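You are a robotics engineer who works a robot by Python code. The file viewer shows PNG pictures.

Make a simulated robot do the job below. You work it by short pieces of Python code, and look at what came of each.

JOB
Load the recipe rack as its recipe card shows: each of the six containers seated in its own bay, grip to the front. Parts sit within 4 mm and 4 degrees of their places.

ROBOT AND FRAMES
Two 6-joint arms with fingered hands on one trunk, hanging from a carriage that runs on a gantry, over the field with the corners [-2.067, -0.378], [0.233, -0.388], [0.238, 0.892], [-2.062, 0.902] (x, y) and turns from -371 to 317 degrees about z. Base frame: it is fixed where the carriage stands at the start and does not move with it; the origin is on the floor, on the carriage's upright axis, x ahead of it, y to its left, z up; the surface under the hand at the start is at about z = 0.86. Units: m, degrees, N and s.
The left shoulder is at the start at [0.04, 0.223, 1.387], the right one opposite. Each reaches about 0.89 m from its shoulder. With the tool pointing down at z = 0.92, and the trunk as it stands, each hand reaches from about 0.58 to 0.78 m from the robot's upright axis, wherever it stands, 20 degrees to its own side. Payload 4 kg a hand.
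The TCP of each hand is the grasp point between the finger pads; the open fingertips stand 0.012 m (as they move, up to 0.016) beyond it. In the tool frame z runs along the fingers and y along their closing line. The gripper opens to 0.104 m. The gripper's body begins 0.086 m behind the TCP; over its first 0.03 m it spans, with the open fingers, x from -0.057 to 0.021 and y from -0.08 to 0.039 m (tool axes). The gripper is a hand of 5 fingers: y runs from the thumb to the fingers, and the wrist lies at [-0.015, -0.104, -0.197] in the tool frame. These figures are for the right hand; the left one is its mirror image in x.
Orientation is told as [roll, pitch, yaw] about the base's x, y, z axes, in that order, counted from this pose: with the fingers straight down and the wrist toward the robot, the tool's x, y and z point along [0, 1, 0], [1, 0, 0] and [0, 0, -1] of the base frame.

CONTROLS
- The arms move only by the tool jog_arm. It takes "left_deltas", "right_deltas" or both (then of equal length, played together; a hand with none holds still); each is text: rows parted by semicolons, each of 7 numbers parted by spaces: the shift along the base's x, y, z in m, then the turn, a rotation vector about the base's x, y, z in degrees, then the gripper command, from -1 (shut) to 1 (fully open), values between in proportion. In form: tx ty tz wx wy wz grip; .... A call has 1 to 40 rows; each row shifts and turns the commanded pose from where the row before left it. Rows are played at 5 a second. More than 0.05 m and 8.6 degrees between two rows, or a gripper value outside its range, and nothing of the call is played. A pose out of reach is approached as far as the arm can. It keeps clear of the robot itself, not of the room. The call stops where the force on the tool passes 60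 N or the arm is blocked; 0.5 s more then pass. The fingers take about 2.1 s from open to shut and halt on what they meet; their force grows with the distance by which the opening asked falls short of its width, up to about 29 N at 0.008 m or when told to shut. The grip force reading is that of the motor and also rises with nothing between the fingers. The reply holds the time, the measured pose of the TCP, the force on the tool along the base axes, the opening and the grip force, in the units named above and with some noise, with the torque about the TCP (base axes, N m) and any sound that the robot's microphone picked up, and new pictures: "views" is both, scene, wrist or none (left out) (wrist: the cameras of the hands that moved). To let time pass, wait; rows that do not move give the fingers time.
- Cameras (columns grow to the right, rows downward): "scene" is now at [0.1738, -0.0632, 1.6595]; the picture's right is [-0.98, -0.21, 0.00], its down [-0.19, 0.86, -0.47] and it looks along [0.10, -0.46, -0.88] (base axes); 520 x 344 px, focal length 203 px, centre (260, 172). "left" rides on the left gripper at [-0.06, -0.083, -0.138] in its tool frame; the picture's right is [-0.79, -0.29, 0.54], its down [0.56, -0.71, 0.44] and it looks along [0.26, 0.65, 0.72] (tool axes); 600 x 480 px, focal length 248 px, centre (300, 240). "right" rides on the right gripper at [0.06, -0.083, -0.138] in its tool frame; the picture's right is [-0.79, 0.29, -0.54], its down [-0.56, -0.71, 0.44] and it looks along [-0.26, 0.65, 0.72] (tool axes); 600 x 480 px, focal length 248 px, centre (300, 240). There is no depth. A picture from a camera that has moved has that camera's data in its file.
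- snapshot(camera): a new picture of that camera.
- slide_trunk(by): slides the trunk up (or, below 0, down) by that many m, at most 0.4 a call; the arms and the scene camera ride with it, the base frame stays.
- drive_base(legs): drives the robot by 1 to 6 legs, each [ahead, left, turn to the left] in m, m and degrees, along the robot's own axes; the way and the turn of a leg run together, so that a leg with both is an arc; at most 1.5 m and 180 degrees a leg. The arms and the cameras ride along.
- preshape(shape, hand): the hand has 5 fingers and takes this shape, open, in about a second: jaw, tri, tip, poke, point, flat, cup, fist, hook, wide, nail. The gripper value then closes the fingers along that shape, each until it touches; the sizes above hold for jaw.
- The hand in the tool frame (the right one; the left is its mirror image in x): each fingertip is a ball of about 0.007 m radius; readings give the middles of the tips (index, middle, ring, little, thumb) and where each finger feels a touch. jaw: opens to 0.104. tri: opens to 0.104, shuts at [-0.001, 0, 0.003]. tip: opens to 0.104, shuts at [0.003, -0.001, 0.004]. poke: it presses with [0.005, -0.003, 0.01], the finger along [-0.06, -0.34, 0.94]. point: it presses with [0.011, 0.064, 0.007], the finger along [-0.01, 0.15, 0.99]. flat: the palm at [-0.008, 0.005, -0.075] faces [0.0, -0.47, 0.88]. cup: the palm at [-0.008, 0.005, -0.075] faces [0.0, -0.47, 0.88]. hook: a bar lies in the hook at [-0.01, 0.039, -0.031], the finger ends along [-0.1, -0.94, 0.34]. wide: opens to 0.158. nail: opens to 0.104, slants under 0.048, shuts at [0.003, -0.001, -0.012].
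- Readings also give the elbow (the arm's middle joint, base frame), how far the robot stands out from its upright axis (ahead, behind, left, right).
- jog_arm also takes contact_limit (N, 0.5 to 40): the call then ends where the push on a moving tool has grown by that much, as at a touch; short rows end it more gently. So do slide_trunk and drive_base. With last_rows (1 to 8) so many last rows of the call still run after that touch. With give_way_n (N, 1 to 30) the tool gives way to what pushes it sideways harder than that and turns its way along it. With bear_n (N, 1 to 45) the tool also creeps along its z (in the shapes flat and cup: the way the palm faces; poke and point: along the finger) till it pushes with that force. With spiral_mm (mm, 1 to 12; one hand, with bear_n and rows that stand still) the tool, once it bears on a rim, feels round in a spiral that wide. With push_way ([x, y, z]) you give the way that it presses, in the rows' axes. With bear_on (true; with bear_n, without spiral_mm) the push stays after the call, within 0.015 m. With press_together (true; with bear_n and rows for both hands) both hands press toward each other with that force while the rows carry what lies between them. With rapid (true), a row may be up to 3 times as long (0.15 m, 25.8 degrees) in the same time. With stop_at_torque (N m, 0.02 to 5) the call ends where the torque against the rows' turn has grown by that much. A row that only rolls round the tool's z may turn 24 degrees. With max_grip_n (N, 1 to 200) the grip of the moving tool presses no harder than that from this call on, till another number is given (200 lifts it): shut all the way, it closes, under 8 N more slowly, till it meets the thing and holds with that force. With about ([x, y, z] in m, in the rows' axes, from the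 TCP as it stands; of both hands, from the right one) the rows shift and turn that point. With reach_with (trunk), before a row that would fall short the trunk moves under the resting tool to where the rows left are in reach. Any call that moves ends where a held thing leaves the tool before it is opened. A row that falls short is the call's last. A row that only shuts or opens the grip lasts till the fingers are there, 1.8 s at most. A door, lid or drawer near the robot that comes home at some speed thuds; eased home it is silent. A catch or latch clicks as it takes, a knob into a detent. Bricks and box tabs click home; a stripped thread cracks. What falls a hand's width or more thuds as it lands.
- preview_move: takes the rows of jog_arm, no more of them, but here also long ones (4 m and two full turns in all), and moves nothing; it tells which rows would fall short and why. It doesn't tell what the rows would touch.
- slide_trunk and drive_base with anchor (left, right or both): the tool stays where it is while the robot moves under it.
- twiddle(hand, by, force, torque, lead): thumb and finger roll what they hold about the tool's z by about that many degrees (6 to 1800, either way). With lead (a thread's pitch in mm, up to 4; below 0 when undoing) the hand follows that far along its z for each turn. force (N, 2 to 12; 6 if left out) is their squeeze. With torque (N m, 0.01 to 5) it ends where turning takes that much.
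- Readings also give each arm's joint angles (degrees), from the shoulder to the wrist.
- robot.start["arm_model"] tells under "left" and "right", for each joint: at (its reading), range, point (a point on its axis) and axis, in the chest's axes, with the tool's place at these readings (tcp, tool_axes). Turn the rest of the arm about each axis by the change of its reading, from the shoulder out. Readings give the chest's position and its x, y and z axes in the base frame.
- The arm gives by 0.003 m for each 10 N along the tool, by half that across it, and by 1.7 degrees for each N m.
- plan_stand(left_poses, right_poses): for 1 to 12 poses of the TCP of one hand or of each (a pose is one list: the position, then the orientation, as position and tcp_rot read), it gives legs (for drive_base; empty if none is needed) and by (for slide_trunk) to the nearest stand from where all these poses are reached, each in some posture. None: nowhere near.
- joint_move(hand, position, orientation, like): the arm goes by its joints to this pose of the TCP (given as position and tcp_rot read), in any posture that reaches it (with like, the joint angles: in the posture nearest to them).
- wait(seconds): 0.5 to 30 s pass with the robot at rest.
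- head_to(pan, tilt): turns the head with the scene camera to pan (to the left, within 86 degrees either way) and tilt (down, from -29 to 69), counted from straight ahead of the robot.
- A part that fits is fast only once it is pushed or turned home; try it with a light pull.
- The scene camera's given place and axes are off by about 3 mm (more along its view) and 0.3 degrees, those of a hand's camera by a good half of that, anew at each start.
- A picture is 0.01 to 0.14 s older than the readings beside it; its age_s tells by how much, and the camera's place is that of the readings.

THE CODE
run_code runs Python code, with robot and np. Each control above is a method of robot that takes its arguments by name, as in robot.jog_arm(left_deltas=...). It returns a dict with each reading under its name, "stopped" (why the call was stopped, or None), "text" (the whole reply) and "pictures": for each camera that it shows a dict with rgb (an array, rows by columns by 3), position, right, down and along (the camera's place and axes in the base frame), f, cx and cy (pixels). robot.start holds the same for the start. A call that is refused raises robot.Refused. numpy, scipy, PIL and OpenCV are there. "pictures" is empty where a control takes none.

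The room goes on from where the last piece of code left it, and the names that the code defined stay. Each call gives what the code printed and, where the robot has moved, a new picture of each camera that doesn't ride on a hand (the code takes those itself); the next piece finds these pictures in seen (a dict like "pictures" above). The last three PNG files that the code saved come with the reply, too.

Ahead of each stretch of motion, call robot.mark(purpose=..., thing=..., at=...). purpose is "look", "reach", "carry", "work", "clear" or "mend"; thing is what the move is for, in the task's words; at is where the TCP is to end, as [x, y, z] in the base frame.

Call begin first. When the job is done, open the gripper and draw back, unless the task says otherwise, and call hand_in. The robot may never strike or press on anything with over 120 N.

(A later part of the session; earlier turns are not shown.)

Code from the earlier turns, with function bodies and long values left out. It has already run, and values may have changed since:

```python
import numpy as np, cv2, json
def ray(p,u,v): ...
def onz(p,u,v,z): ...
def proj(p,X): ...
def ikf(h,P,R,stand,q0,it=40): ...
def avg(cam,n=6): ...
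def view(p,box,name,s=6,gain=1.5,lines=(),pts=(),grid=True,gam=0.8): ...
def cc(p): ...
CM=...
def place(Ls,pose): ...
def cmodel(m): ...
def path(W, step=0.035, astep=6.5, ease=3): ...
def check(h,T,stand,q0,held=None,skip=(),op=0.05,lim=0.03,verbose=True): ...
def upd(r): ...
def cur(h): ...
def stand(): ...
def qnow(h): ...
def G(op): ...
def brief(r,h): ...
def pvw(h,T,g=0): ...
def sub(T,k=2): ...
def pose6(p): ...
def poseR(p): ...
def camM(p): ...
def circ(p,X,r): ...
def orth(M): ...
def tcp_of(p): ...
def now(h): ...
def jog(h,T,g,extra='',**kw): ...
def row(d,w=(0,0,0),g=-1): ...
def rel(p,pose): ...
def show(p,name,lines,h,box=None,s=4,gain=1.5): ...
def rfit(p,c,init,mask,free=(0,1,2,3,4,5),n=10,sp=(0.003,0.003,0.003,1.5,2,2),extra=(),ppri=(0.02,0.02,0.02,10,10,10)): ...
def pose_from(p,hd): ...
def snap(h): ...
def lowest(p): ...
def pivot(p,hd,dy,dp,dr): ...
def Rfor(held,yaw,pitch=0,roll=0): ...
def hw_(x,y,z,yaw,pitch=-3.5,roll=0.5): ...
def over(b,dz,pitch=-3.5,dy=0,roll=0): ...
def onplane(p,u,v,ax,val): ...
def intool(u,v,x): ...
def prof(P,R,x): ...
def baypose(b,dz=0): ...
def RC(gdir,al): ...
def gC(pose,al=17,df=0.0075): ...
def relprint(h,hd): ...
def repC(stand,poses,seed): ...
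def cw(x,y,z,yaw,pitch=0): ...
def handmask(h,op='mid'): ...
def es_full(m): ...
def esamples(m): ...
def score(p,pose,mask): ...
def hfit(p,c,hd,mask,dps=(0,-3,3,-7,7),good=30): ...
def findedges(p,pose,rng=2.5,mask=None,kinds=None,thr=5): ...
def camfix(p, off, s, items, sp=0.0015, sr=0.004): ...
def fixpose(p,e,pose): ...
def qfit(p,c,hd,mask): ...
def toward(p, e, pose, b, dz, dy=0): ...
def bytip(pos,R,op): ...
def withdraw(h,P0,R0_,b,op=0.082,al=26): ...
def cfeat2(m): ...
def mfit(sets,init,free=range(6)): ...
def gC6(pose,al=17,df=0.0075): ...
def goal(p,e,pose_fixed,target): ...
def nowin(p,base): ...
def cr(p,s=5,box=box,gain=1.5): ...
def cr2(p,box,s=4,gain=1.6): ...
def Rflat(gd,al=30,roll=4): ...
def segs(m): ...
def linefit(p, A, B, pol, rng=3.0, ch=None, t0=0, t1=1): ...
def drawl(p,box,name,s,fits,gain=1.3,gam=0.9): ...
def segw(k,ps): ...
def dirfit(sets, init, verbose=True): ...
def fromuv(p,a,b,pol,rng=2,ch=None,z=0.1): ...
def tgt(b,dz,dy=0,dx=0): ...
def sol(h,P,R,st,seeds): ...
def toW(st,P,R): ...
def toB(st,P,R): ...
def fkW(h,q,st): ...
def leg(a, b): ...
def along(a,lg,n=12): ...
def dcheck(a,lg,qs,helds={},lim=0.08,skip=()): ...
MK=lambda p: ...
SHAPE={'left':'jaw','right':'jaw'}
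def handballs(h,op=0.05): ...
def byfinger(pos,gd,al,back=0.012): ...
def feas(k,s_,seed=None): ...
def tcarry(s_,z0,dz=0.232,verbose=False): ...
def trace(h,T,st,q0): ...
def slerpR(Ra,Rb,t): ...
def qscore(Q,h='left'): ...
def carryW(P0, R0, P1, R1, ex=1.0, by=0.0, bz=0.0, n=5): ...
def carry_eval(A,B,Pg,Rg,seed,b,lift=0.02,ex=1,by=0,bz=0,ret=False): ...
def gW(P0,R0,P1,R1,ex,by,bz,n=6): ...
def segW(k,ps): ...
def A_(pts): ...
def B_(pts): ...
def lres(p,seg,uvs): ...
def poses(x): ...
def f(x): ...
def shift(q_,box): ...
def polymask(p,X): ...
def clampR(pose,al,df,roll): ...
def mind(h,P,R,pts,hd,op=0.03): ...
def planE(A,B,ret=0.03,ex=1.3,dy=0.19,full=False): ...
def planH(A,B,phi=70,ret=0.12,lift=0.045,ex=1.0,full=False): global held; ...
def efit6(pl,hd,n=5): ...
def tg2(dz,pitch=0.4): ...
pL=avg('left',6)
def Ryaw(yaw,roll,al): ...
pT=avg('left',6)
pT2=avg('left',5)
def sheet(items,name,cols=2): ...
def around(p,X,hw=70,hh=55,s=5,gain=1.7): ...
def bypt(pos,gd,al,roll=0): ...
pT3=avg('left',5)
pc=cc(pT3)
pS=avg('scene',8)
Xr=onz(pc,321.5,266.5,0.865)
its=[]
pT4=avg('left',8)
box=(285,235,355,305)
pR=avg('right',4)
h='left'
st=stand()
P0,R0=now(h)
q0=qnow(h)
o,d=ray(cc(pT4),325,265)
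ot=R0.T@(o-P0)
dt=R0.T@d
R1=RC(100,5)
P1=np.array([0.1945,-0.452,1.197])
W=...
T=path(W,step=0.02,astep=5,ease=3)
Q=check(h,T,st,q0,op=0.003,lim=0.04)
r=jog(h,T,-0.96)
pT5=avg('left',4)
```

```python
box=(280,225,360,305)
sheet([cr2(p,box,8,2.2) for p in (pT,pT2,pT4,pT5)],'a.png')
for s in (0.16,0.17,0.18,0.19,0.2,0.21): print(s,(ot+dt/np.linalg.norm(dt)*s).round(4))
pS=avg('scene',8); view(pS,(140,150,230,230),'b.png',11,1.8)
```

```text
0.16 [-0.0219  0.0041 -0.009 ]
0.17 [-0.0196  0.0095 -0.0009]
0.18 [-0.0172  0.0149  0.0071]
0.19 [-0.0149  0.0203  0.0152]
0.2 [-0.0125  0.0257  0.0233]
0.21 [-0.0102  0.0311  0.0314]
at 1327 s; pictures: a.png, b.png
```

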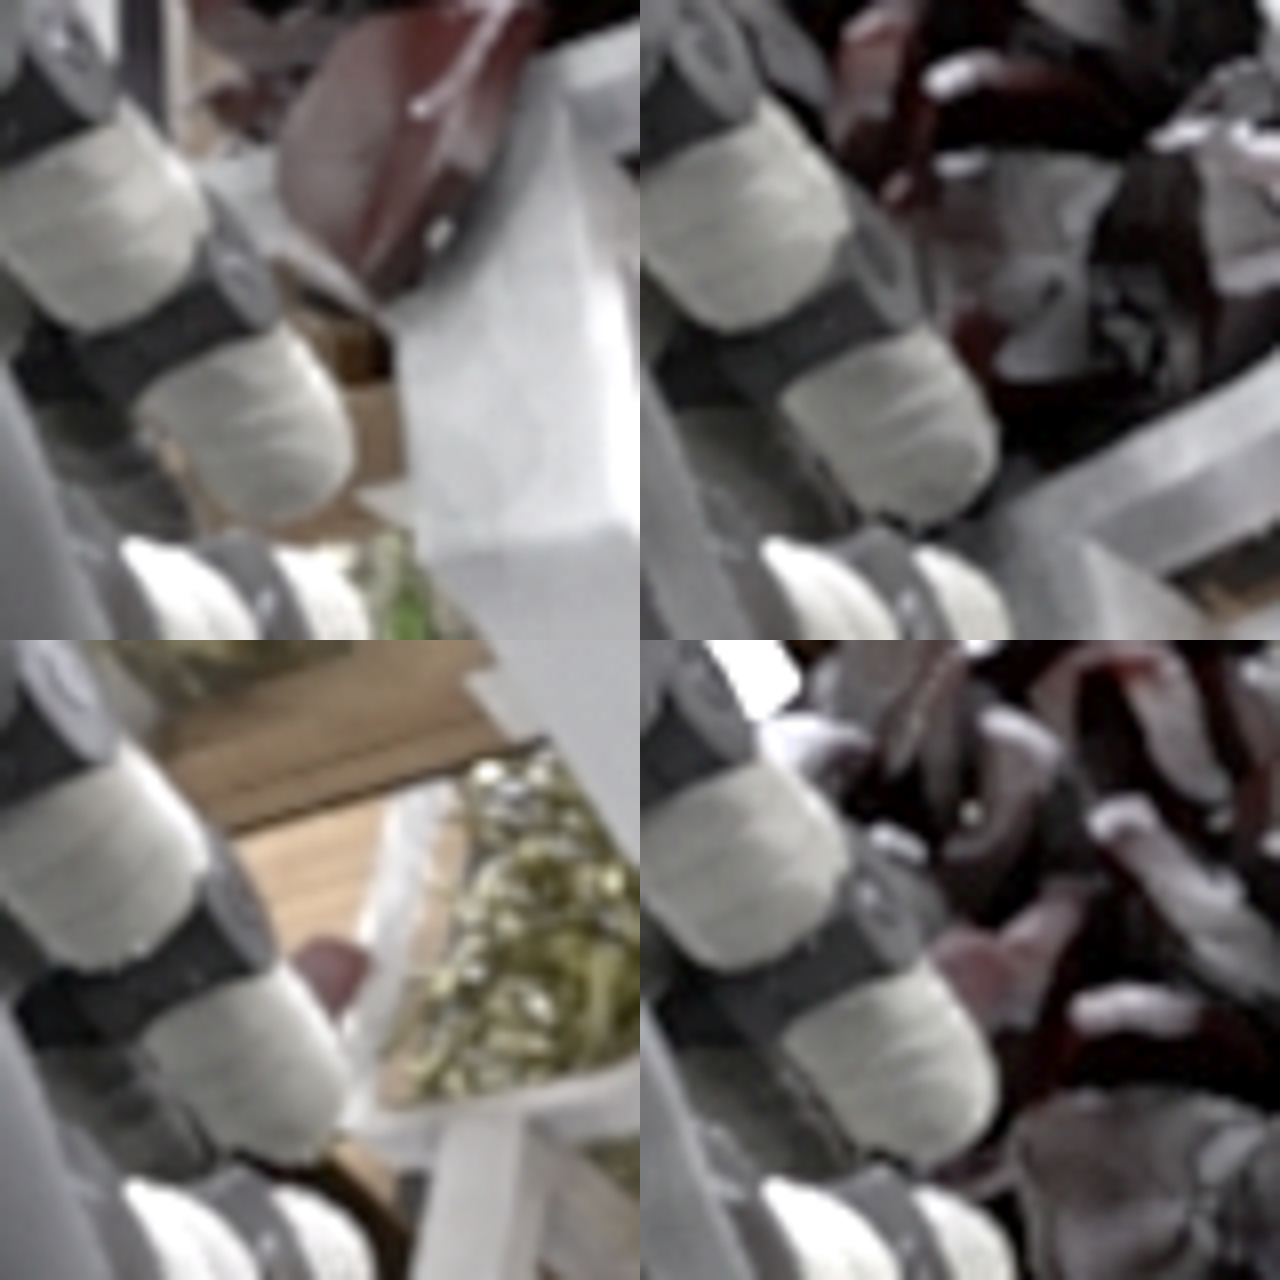

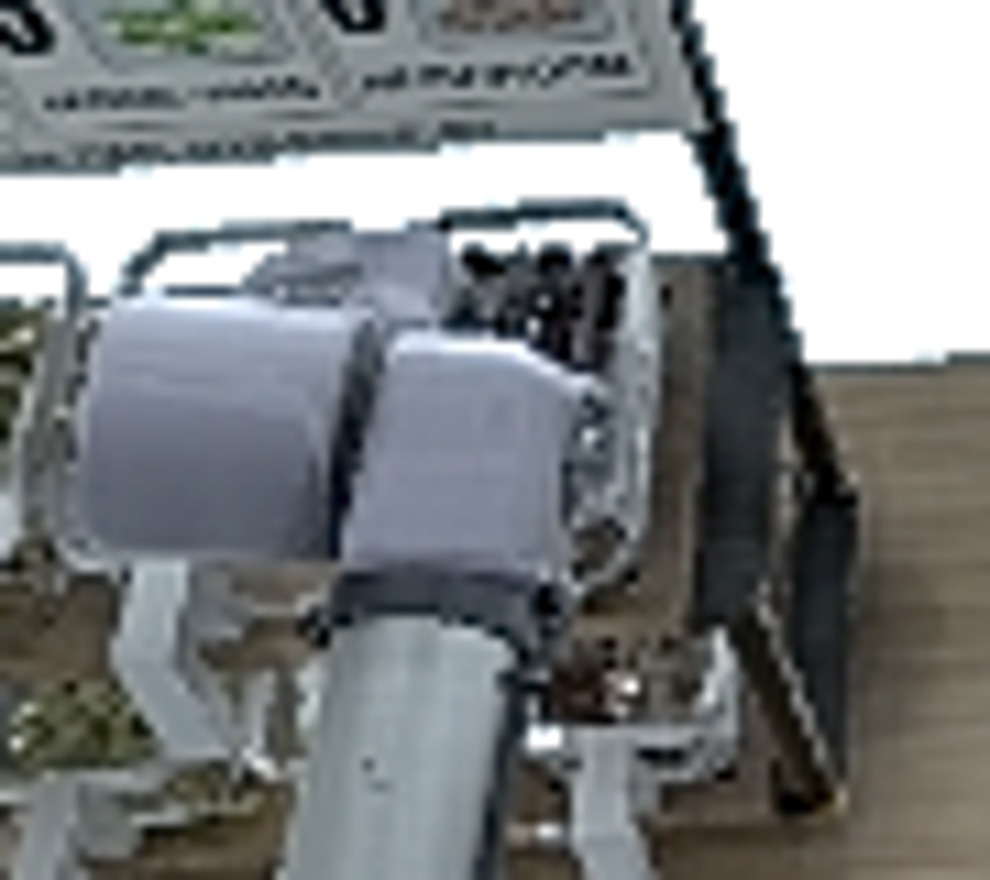

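```python
r=upd(robot.jog_arm(left_deltas='; '.join([row((0,0,0),g=G(0.05))]*1))); brief(r,'left')
pT6=avg('left',5); view(cc(pT6),(220,100,480,400),'a.png',4,2.0)
```

```text
stopped None | t 1332.2 {'position': [0.1973, -0.451, 1.195], 'tcp_rot': [0.0, -5.2, -79.7], 'contact_force': [0.8, -0.1, 0.6], 'mean force': [-0.06, -0.04, 0.02], 'wrist_torque': [0.01, -0.03, -0.02], 'opening': 0.048, 'grip_force': 0.2, 'shape': 'jaw', 'fingertips': [[-0.0078, 0.0316, 0.0043], [0.0103, 0.0324, 0.004], [0.0293, 0.0324, 0.0005], [0.0501, 0.033, -0.0117], [-0.0002, -0.0314, 0.0027]], 'joint angles': [36.0, 2.3, 0.0, 61.0, -9.9, -56.2, 17.6], "joints allow a turn about the tool's z of": [70.0, -60.0]}
["left joints allow a turn about the tool's z of: [70.0, -60.0]"]
at 1335 s; pictures: scene, a.png
```

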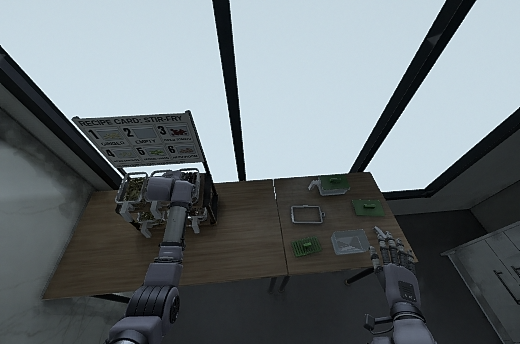

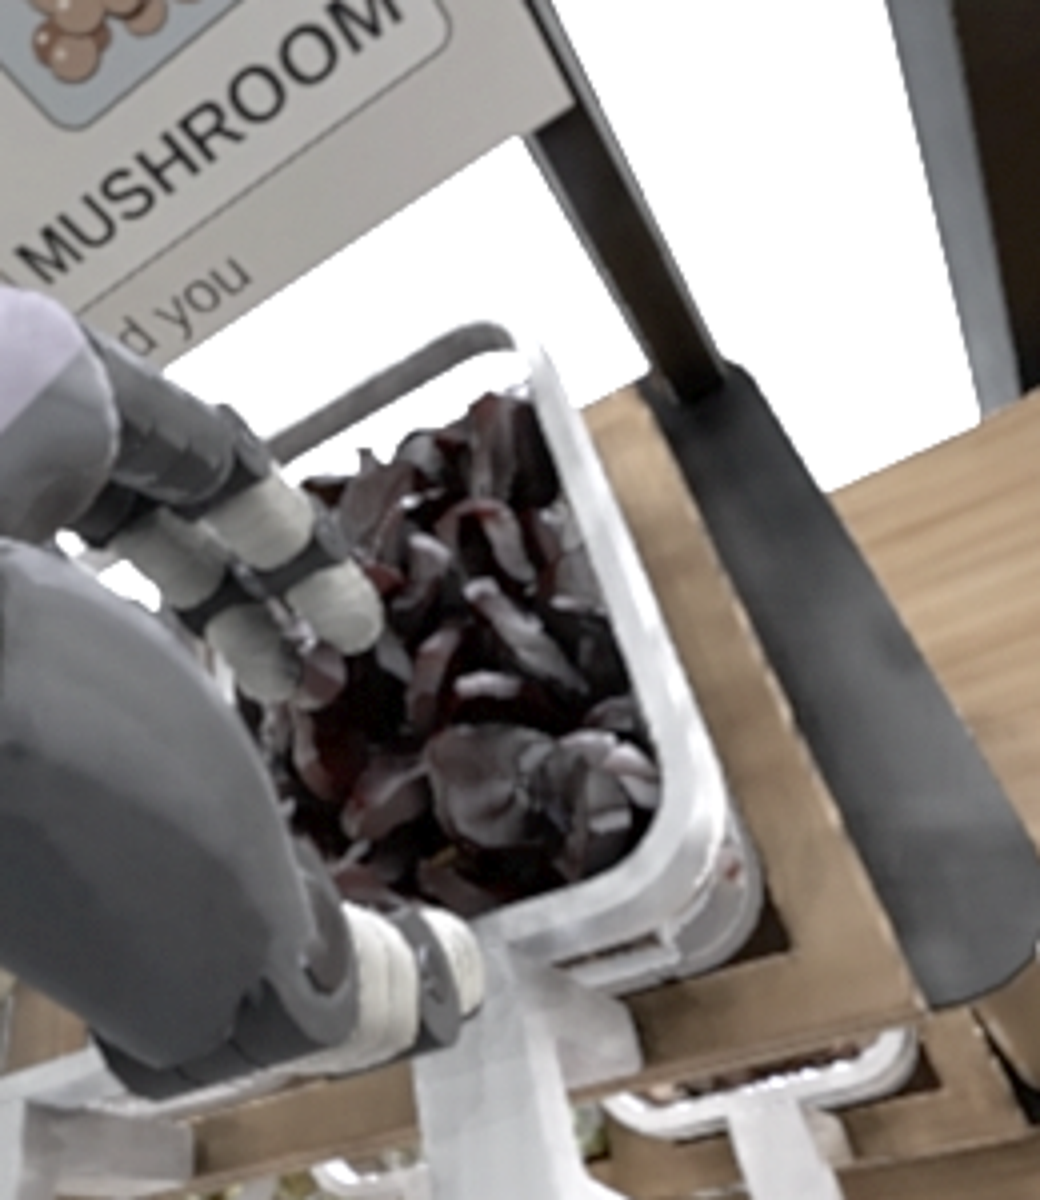

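```python
box=(260,215,340,295)
sheet([cr2(p,box,9,2.2) for p in (pL,pT6)],'a.png')
```

```text
at 1335 s; pictures: a.png
```

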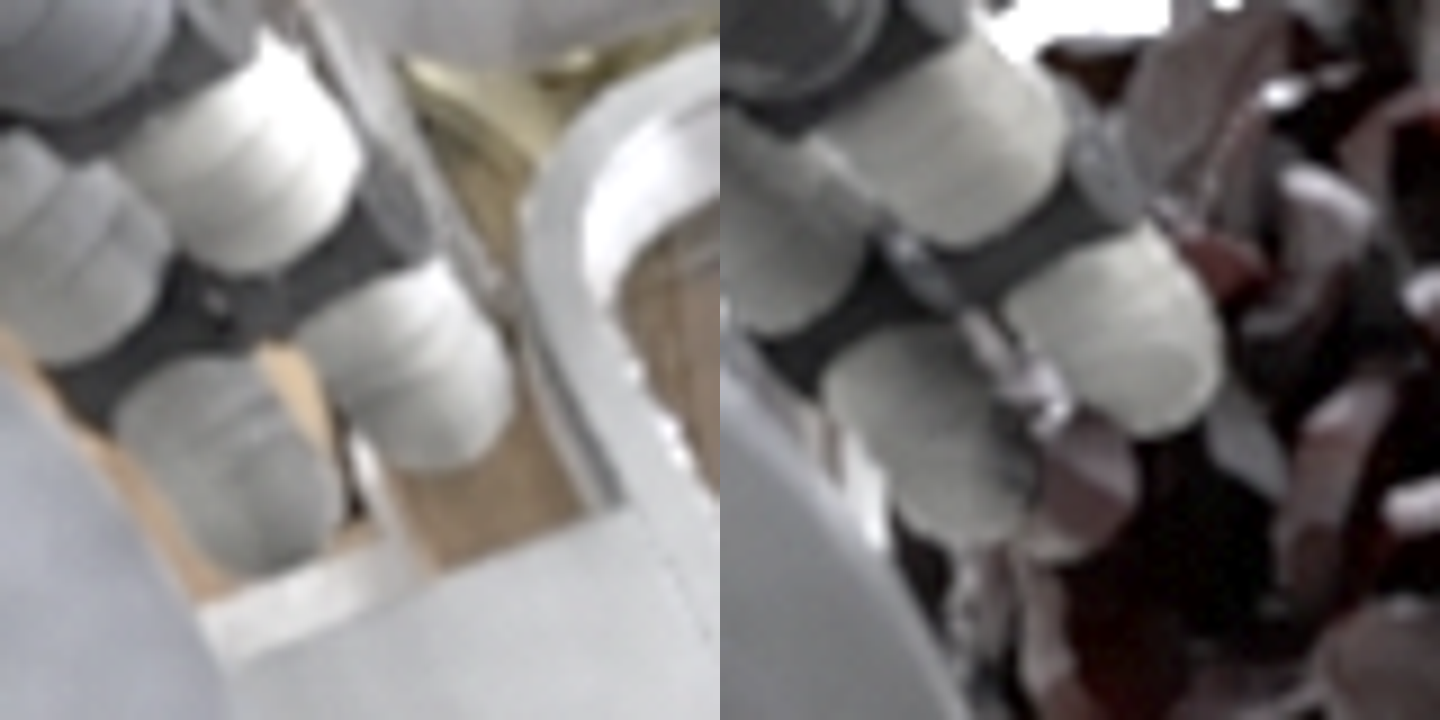

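```python
r=upd(robot.preshape(shape='point',hand='left')); brief(r,'left'); SHAPE['left']='point'
pT7=avg('left',5); view(cc(pT7),(200,100,480,420),'a.png',4,2.0)
view(cc(pT7),(0,0,600,480),'b.png',2,1.5)
```

```text
stopped None | t 1341.4 {'position': [0.1958, -0.4504, 1.1951], 'tcp_rot': [0.0, -5.2, -79.7], 'contact_force': [0.0, -0.7, 0.9], 'wrist_torque': [-0.02, -0.02, -0.01], 'opening': 0.0, 'grip_force': 0.1, 'shape': 'point', 'fingertips': [[-0.0125, 0.064, -0.0014], [0.0104, -0.008, -0.0542], [0.0261, -0.0104, -0.0593], [0.0419, -0.0109, -0.0607], [-0.0204, 0.0332, -0.0269]], 'joint angles': [35.9, 2.3, 0.0, 61.0, -9.9, -56.2, 17.6]}
at 1345 s; pictures: scene, a.png, b.png
```

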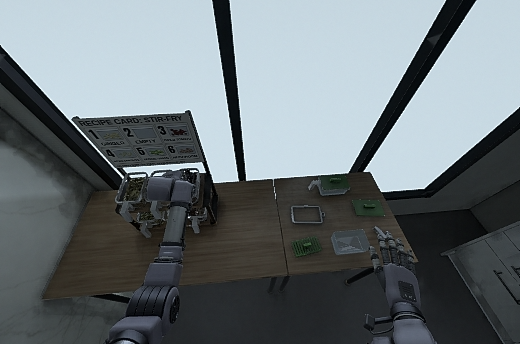

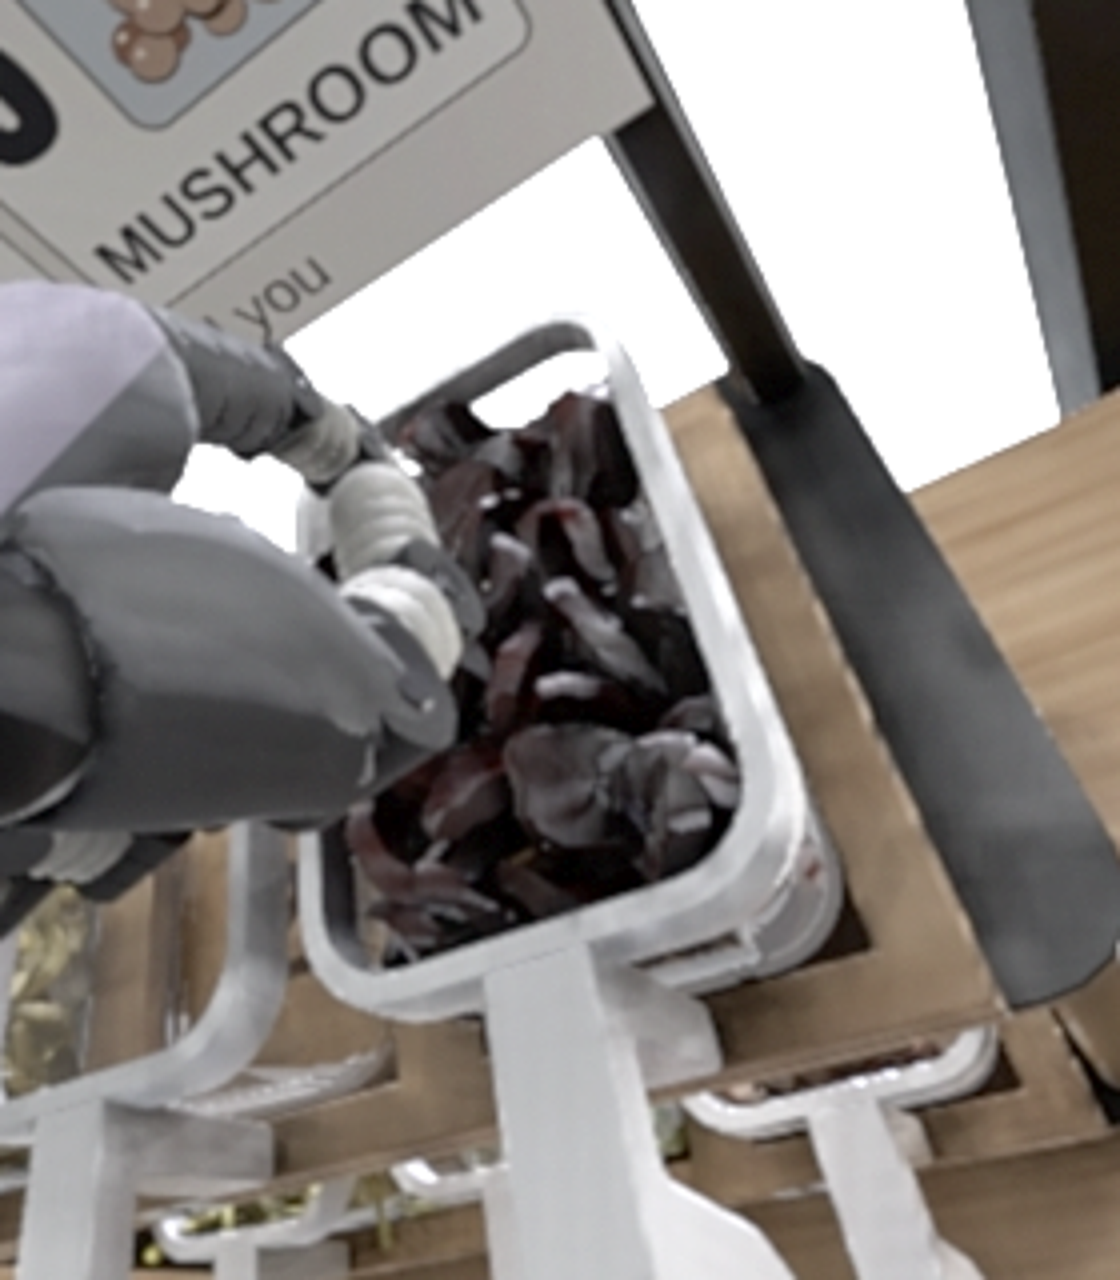

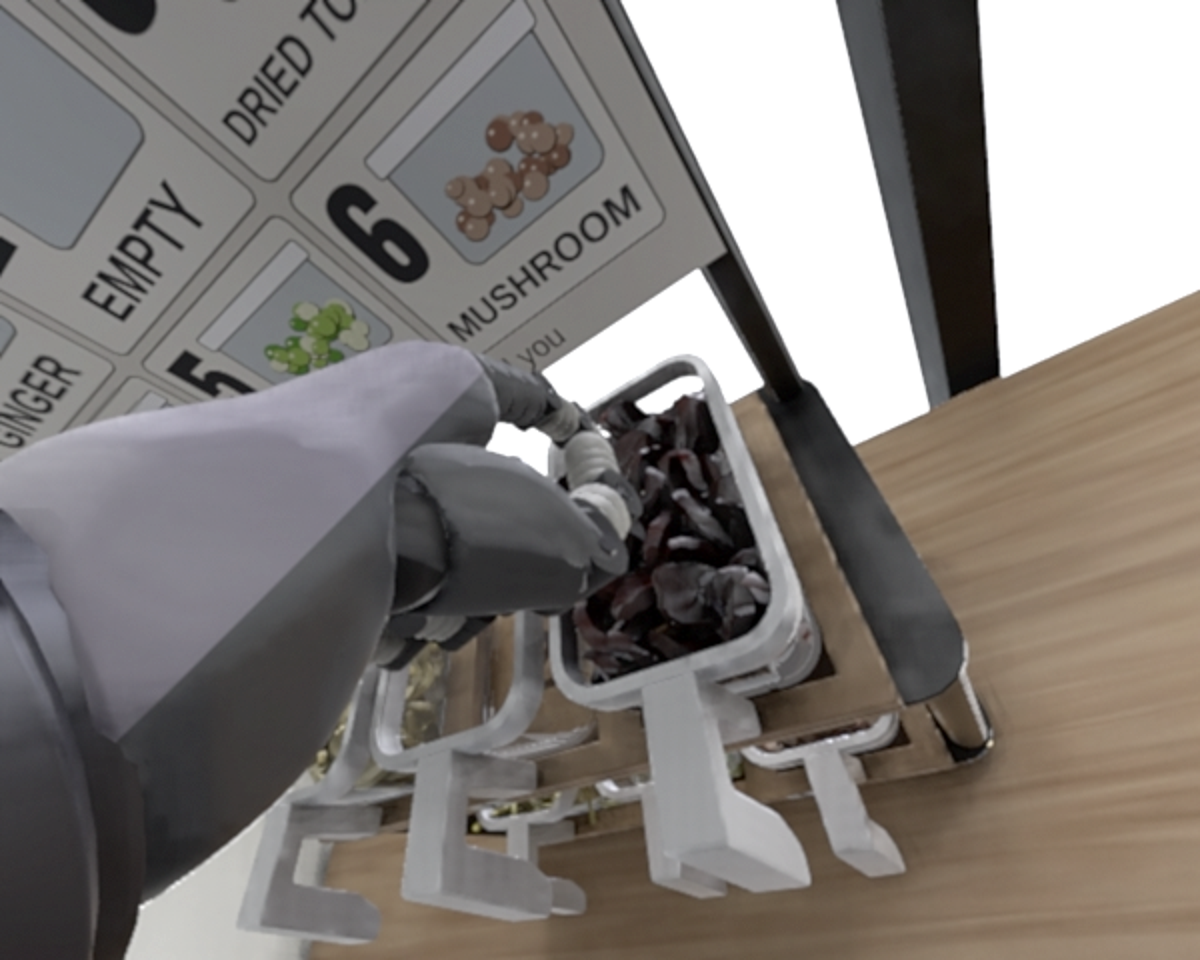

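```python
_hb1=handballs
def handballs(h,op=0.05):
    if SHAPE[h]!='point': return _hb1(h,op)
    B=[]
    def seg(a,b,n=3):
        a=np.array(a); b=np.array(b)
        for s in np.linspace(0,1,n,endpoint=False): B.append(tuple(a+(b-a)*s))
    seg((-0.0125,0.064,-0.0014,0.007),(-0.011,0.054,-0.043,0.009),4); seg((-0.011,0.054,-0.043,0.009),(-0.009,0.028,-0.074,0.013),3); B.append((-0.009,0.028,-0.074,0.013))
    for x in (0.01,0.029,0.047):
        seg((x,0.028,-0.074,0.012),(x,0.016,-0.036,0.010),3); seg((x,0.016,-0.036,0.010),(x,-0.009,-0.04,0.009),2); B.append((x,-0.01,-0.055,0.008))
        B.extend([(x*0.9+0.002,-0.005,-0.095,0.017),(x*0.7+0.004,-0.04,-0.117,0.022)])
    seg((-0.0204,0.0332,-0.0269,0.008),(-0.018,0.008,-0.032,0.010),2); seg((-0.018,0.008,-0.032,0.010),(-0.012,-0.018,-0.05,0.014),2); seg((-0.012,-0.018,-0.05,0.014),(-0.003,-0.04,-0.09,0.02),2); B.append((-0.003,-0.04,-0.09,0.02))
    B.extend([(0.015,-0.07,-0.152,0.04),(0.015,-0.104,-0.197,0.058),(-0.06,-0.083,-0.138,0.022)])
    B=np.array(B)
    if h=='right': B[:,0]*=-1
    return B
PTC=np.array([-0.0125,0.064,-0.0014])
h='left'; st=stand(); P0,R0=now(h); q0=qnow(h)
pc=cc(pT7); B=handballs('left'); view(pc,(150,120,400,360),'a.png',4,1.6,[(circ(pc,b[:3]@R0.T+P0,b[3]),(0,255,0)) for b in B[:-3]])
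R1=RC(110,21); P1=np.array([0.325,-0.262,1.17])
W=[(P0,R0),(P0+[0.006,0.035,0.012],slerpR(R0,R1,0.12)),(np.array([0.245,-0.33,1.207]),slerpR(R0,R1,0.5)),(P1,R1)]
T=path(W,step=0.03,astep=6,ease=2)
Q=check(h,T,st,q0,lim=0.05); print(qscore(Q),Q[-1].round())
for dz in (0.04,0.08,0.12,0.2,0.23):
    s2=[st[0],st[1],st[2],st[3]-dz]; P,R=fkW(h,Q[-1],s2); _,_,pts,_=ikf(h,P,R,s2,Q[-1]); print(dz,mind(h,P,R,pts,None))
```

```text
n 11 margin 25 err 0.0000 qmin [ -8.   2.   0.  61. -18. -62.  18.] qmax [ 36.  19.   0. 103. -10. -44.  44.] maxstep 8.0 
    {('hand', 'tomato'): (0.033, 0), ('hand', 'empty'): (0.047, 9)}
14.32253409210518 [ -8.  19.   0. 101. -18. -44.  44.]
0.04 (np.float64(0.03815993989104957), ('hand', 'empty'))
0.08 (np.float64(0.03815993989104957), ('hand', 'empty'))
0.12 (np.float64(0.04325505439822169), ('hand', 'empty'))
0.2 (np.float64(0.04352616525533686), ('hand', 'onion'))
0.23 (np.float64(0.03815993989104957), ('hand', 'onion'))
at 1349 s; pictures: a.png
```

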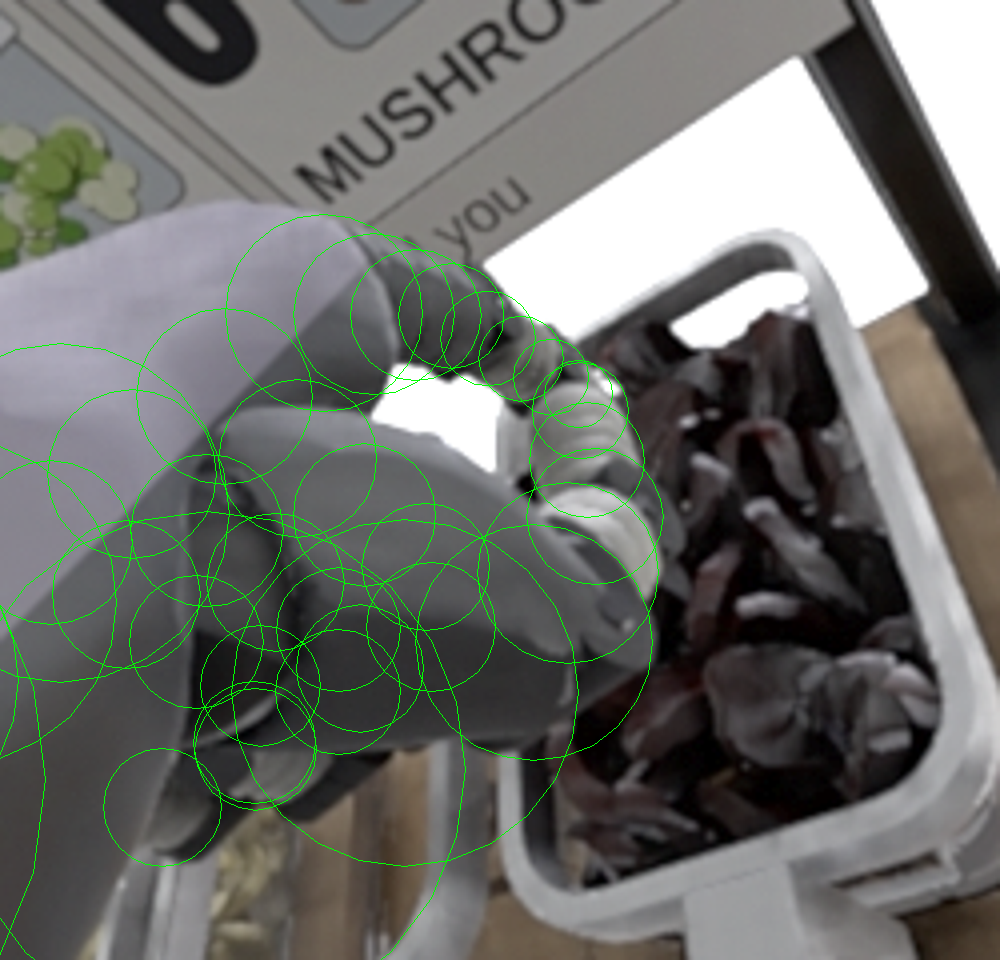

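```python
robot.mark(purpose='clear',thing='dried tomato container',at=[0.325,-0.262,1.17])
r=jog(h,T,-1)
pT8=avg('left',4); pS=avg('scene',4)
view(cc(pT8),(280,30,600,330),'a.png',4,1.7)
view(pS,(100,150,240,250),'b.png',8,1.6)
```

```text
stopped None | t 1352.2 {'position': [0.3226, -0.2619, 1.1698], 'tcp_rot': [0.2, -20.6, -70.3], 'contact_force': [0.4, 0.4, 0.1], 'wrist_torque': [0.0, -0.01, -0.02], 'opening': 0.0961, 'grip_force': 0.0, 'shape': 'point', 'fingertips': [[-0.0107, 0.0613, 0.0004], [0.01, -0.0071, -0.0576], [0.0261, -0.0099, -0.0627], [0.0424, -0.0106, -0.0666], [-0.0186, 0.0315, -0.0279]], 'joint angles': [-7.7, 18.5, 0.0, 101.4, -17.0, -44.9, 43.1], "joints allow a turn about the tool's z of": [160.0, -130.0]}
["left joints allow a turn about the tool's z of: [160.0, -130.0]"]
  at [ 0.3222 -0.2618  1.1712] [  0.1596 -20.5454 -70.2599] off [-0.0028  0.0002  0.0012] [ 0.4783  0.0142 -0.2033]
at 1358 s; pictures: scene, a.png, b.png
```

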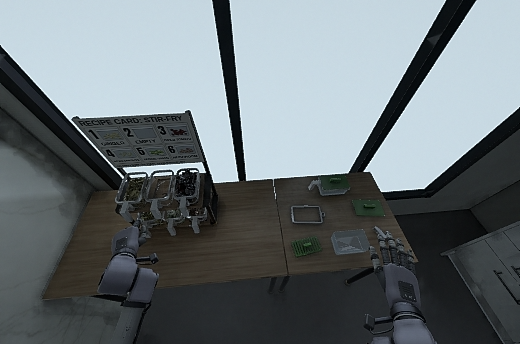

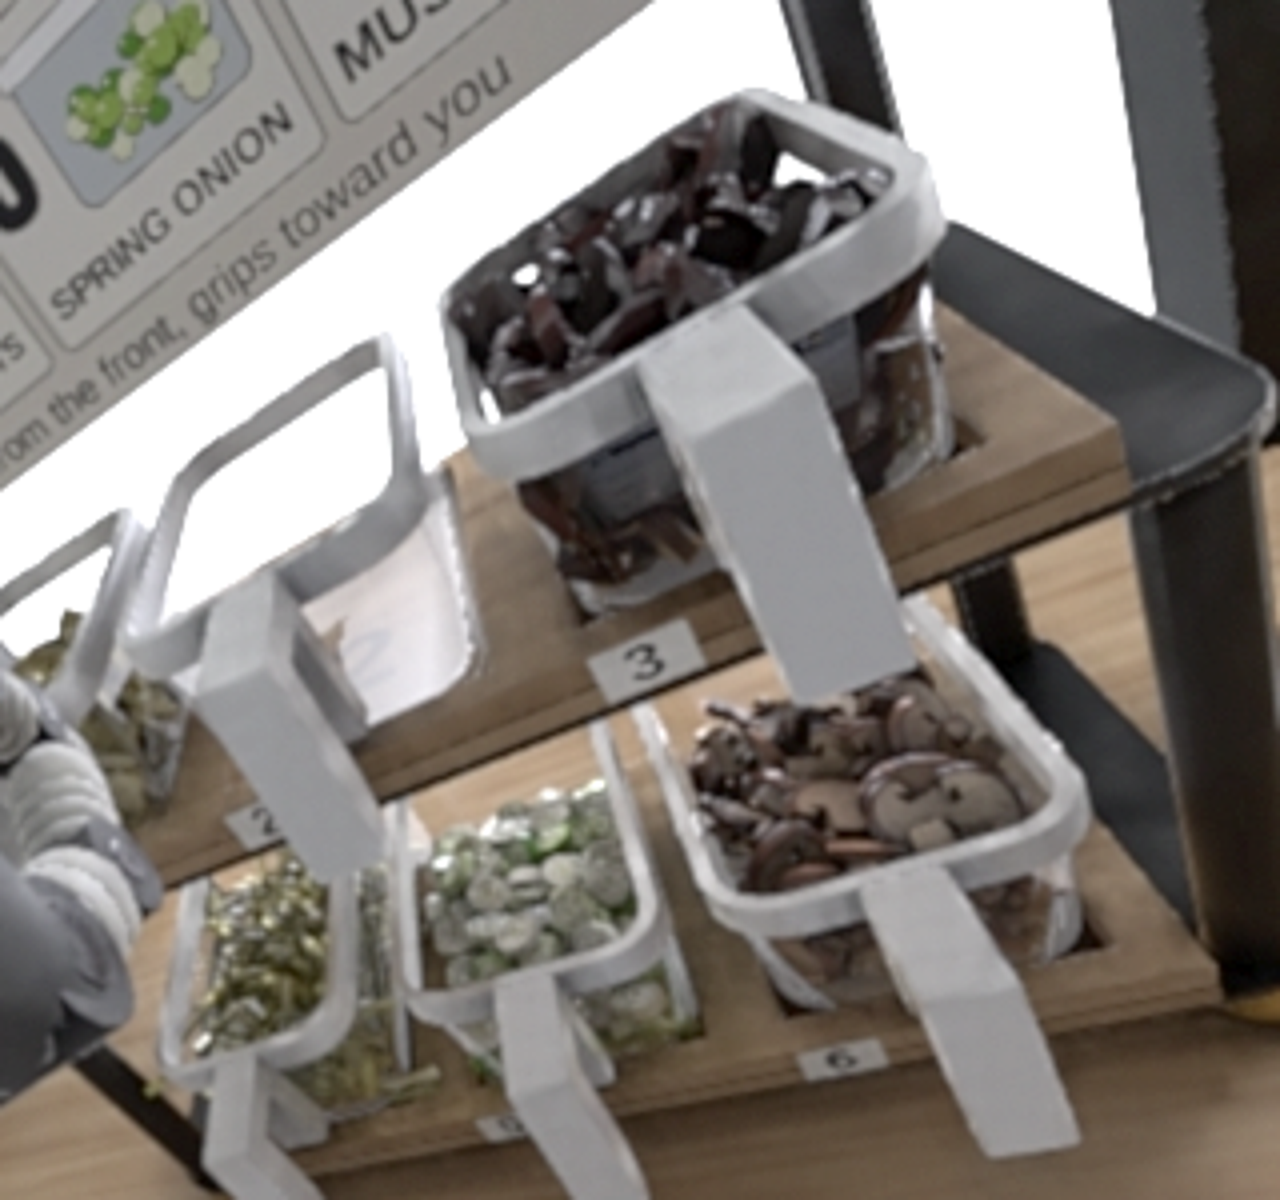

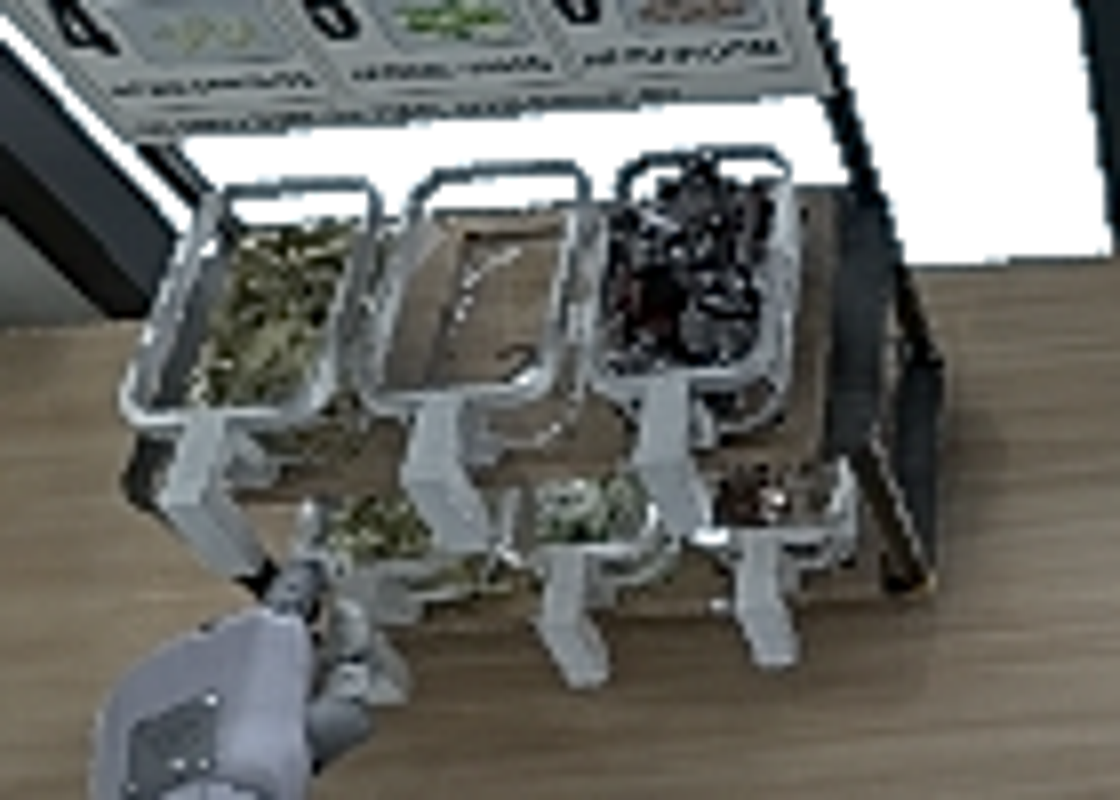

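```python
robot.mark(purpose='mend',thing='bean sprouts container, tilted on sprouts that poke through its wall',at=[0.3226,-0.262,0.95])
r=upd(robot.slide_trunk(by=-0.22)); brief(r,'left'); print(stand())
pA=[snap('left') for i in range(4)]
view(cc(pA[0]),(200,100,520,340),'a.png',5,1.7,sum([place(cmodel(CM),baypose(b)) for b in (4,5)],[]))
view(cc(pA[0]),(200,100,520,340),'b.png',5,1.7)
```

```text
stopped None | t 1361.4 {'position': [0.3232, -0.2625, 0.9514], 'tcp_rot': [0.2, -20.6, -70.3], 'contact_force': [0.1, -0.4, -0.3], 'wrist_torque': [0.01, 0.01, 0.03], 'opening': 0.0961, 'grip_force': 0.0, 'shape': 'point', 'fingertips': [[-0.0107, 0.0613, 0.0004], [0.01, -0.0071, -0.0576], [0.0261, -0.0099, -0.0627], [0.0424, -0.0106, -0.0666], [-0.0186, 0.0315, -0.0279]], 'joint angles': [-7.6, 18.5, 0.0, 101.4, -17.0, -45.0, 43.0]}
[-0.0587, 0.2719, -95.50307293783432, 1.4019]
at 1364 s; pictures: scene, a.png, b.png
```

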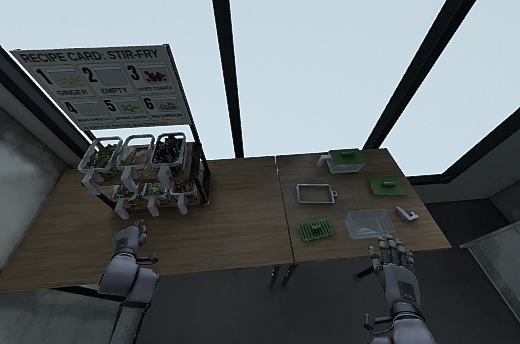

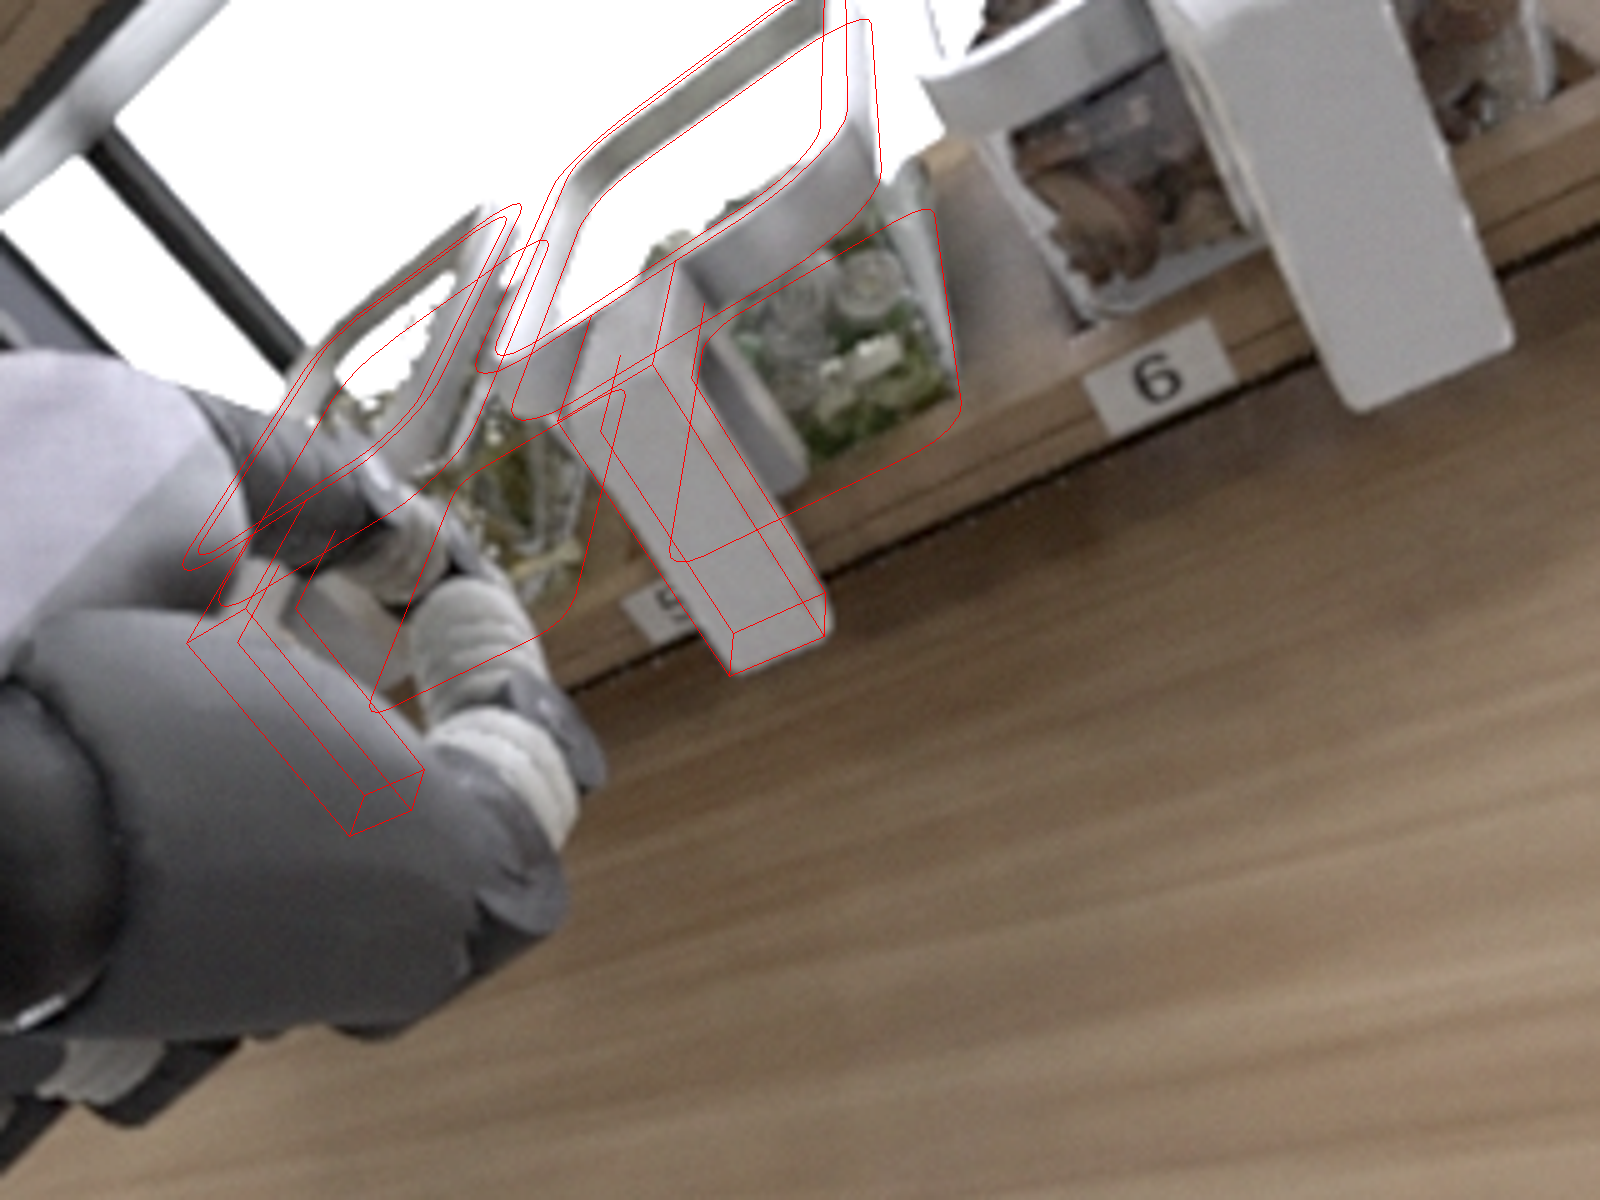

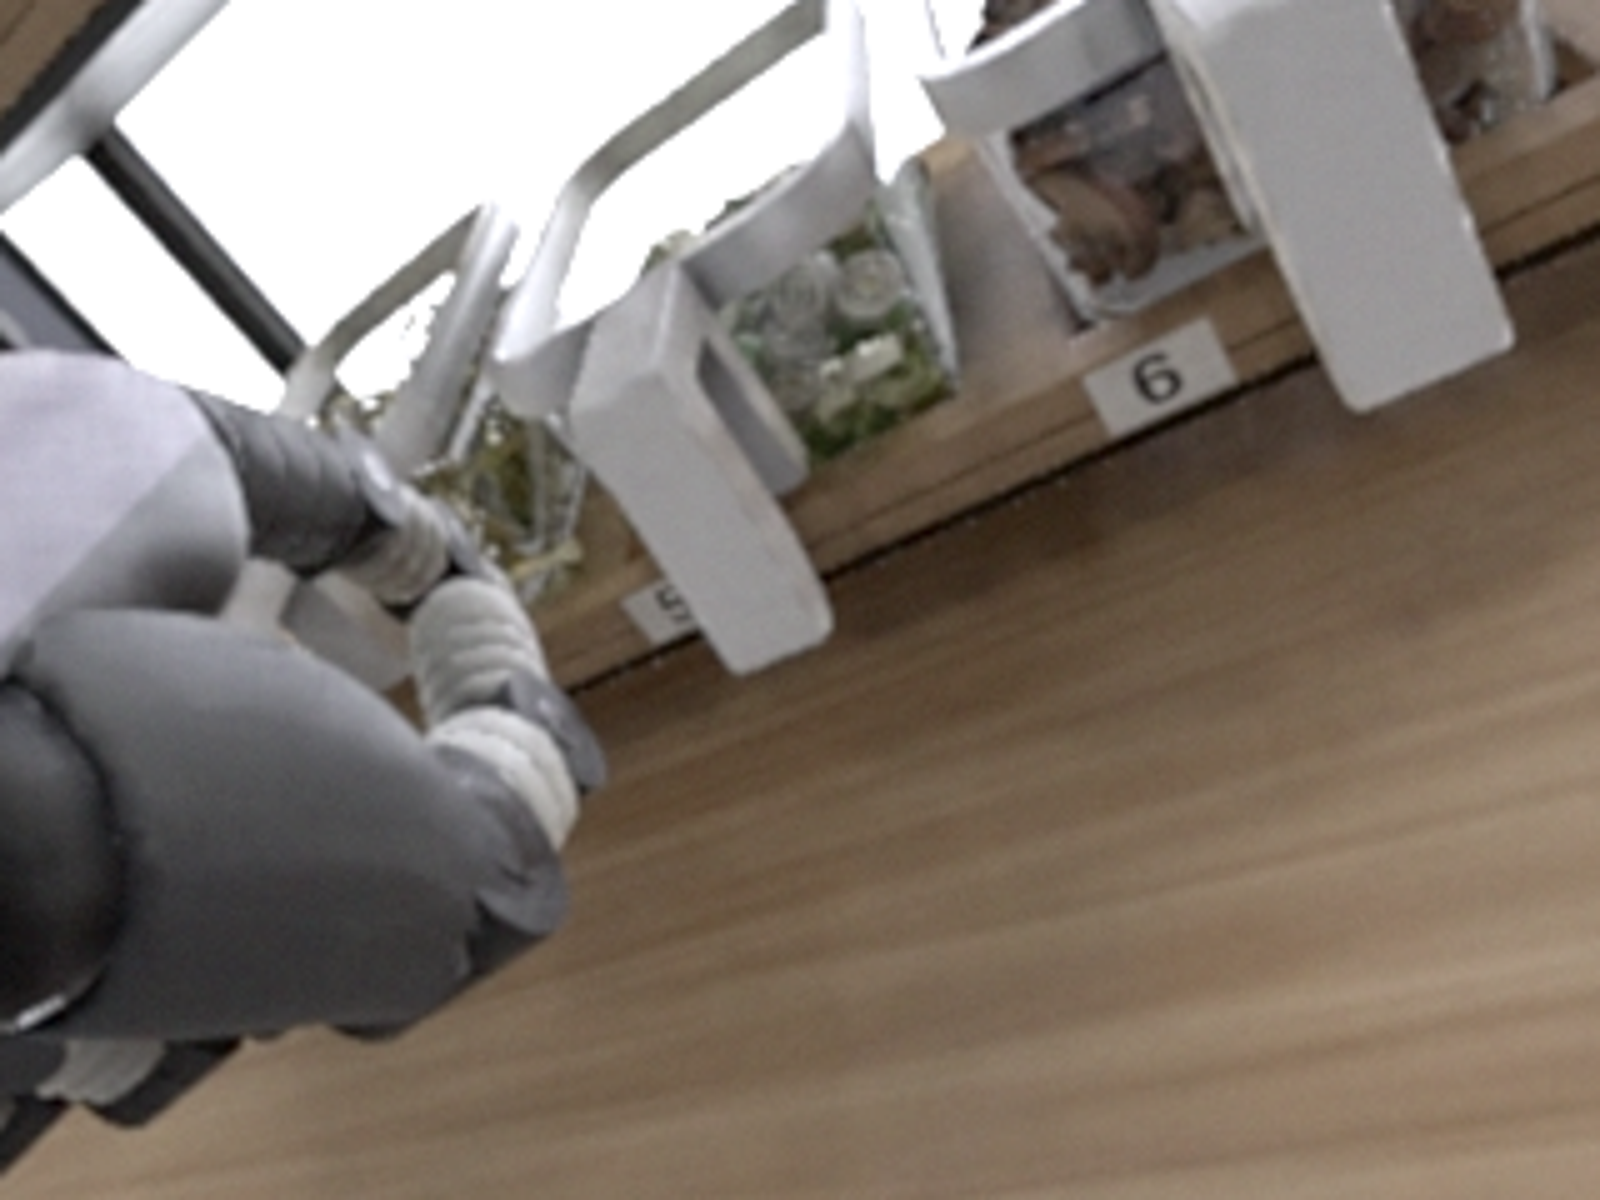

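```python
h='left'; st=stand(); P0,R0=now(h); q0=qnow(h); PTC=np.array([-0.0107,0.0613,0.0004])
for gd,al in ((115,27),(118,24),(112,24),(120,28)):
    R1=RC(gd,al); P1=np.array([0.373,-0.235,0])-R1@np.array([-0.06,-0.083,-0.138]); P1[2]=0.897
    W=[(P0,R0),((P0+P1)/2+[0,0.018,0],slerpR(R0,R1,0.5)),(P1,R1)]
    T=path(W,step=0.03,astep=6,ease=2); print(gd,al,P1.round(3),(P1+R1@np.array([-0.06,-0.083,-0.138])).round(3))
    Q=check(h,T,st,q0,lim=0.035); print(qscore(Q),Q[-1].round())
```

```text
115 27 [ 0.485 -0.333  0.897] [ 0.373 -0.235  0.982]
n 9 margin 41 err 0.0000 qmin [ -8.  18.   0.  56. -36. -45.  43.] qmax [  8.  29.   0. 101. -17. -13.  73.] maxstep 8.0 
    {('hand', 'sprout'): (0.003, 6), ('hand', 'lowboard'): (0.024, 9), ('hand', 'postL'): (0.026, 9)}
-2.2564237611707316 [  8.  29.   0.  56. -36. -13.  73.]
118 24 [ 0.488 -0.323  0.897] [ 0.373 -0.235  0.989]
n 9 margin 41 err 0.0000 qmin [ -8.  18.   0.  61. -24. -45.  43.] qmax [  7.  29.   0. 101. -17. -20.  62.] maxstep 7.0 
    {('hand', 'sprout'): (0.011, 6), ('hand', 'lowboard'): (0.031, 9), ('hand', 'postL'): (0.035, 9)}
5.386645993732994 [  7.  29.   0.  61. -24. -20.  62.]
112 24 [ 0.478 -0.335  0.897] [ 0.373 -0.235  0.989]
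n 9 margin 41 err 0.0000 qmin [ -8.  18.   0.  61. -17. -45.  43.] qmax [  8.  29.   0. 101. -12. -17.  52.] maxstep 7.0 
    {('hand', 'sprout'): (-0.002, 6), ('hand', 'lowboard'): (0.019, 9), ('hand', 'postL'): (0.026, 9)}
2.025507323201783 [  8.  29.   0.  61. -12. -17.  48.]
120 28 [ 0.494 -0.325  0.897] [ 0.373 -0.235  0.98 ]
n 9 margin 41 err 0.0001 qmin [ -8.  18.   0.  56. -46. -45.  43.] qmax [  7.  30.   0. 101. -17. -16.  86.] maxstep 9.0 
    {('hand', 'sprout'): (0.015, 6), ('hand', 'lowboard'): (0.034, 9)}
1.316621246155517 [  7.  30.   0.  56. -46. -16.  86.]
at 1368 s; pictures: none, as the robot has not moved
```

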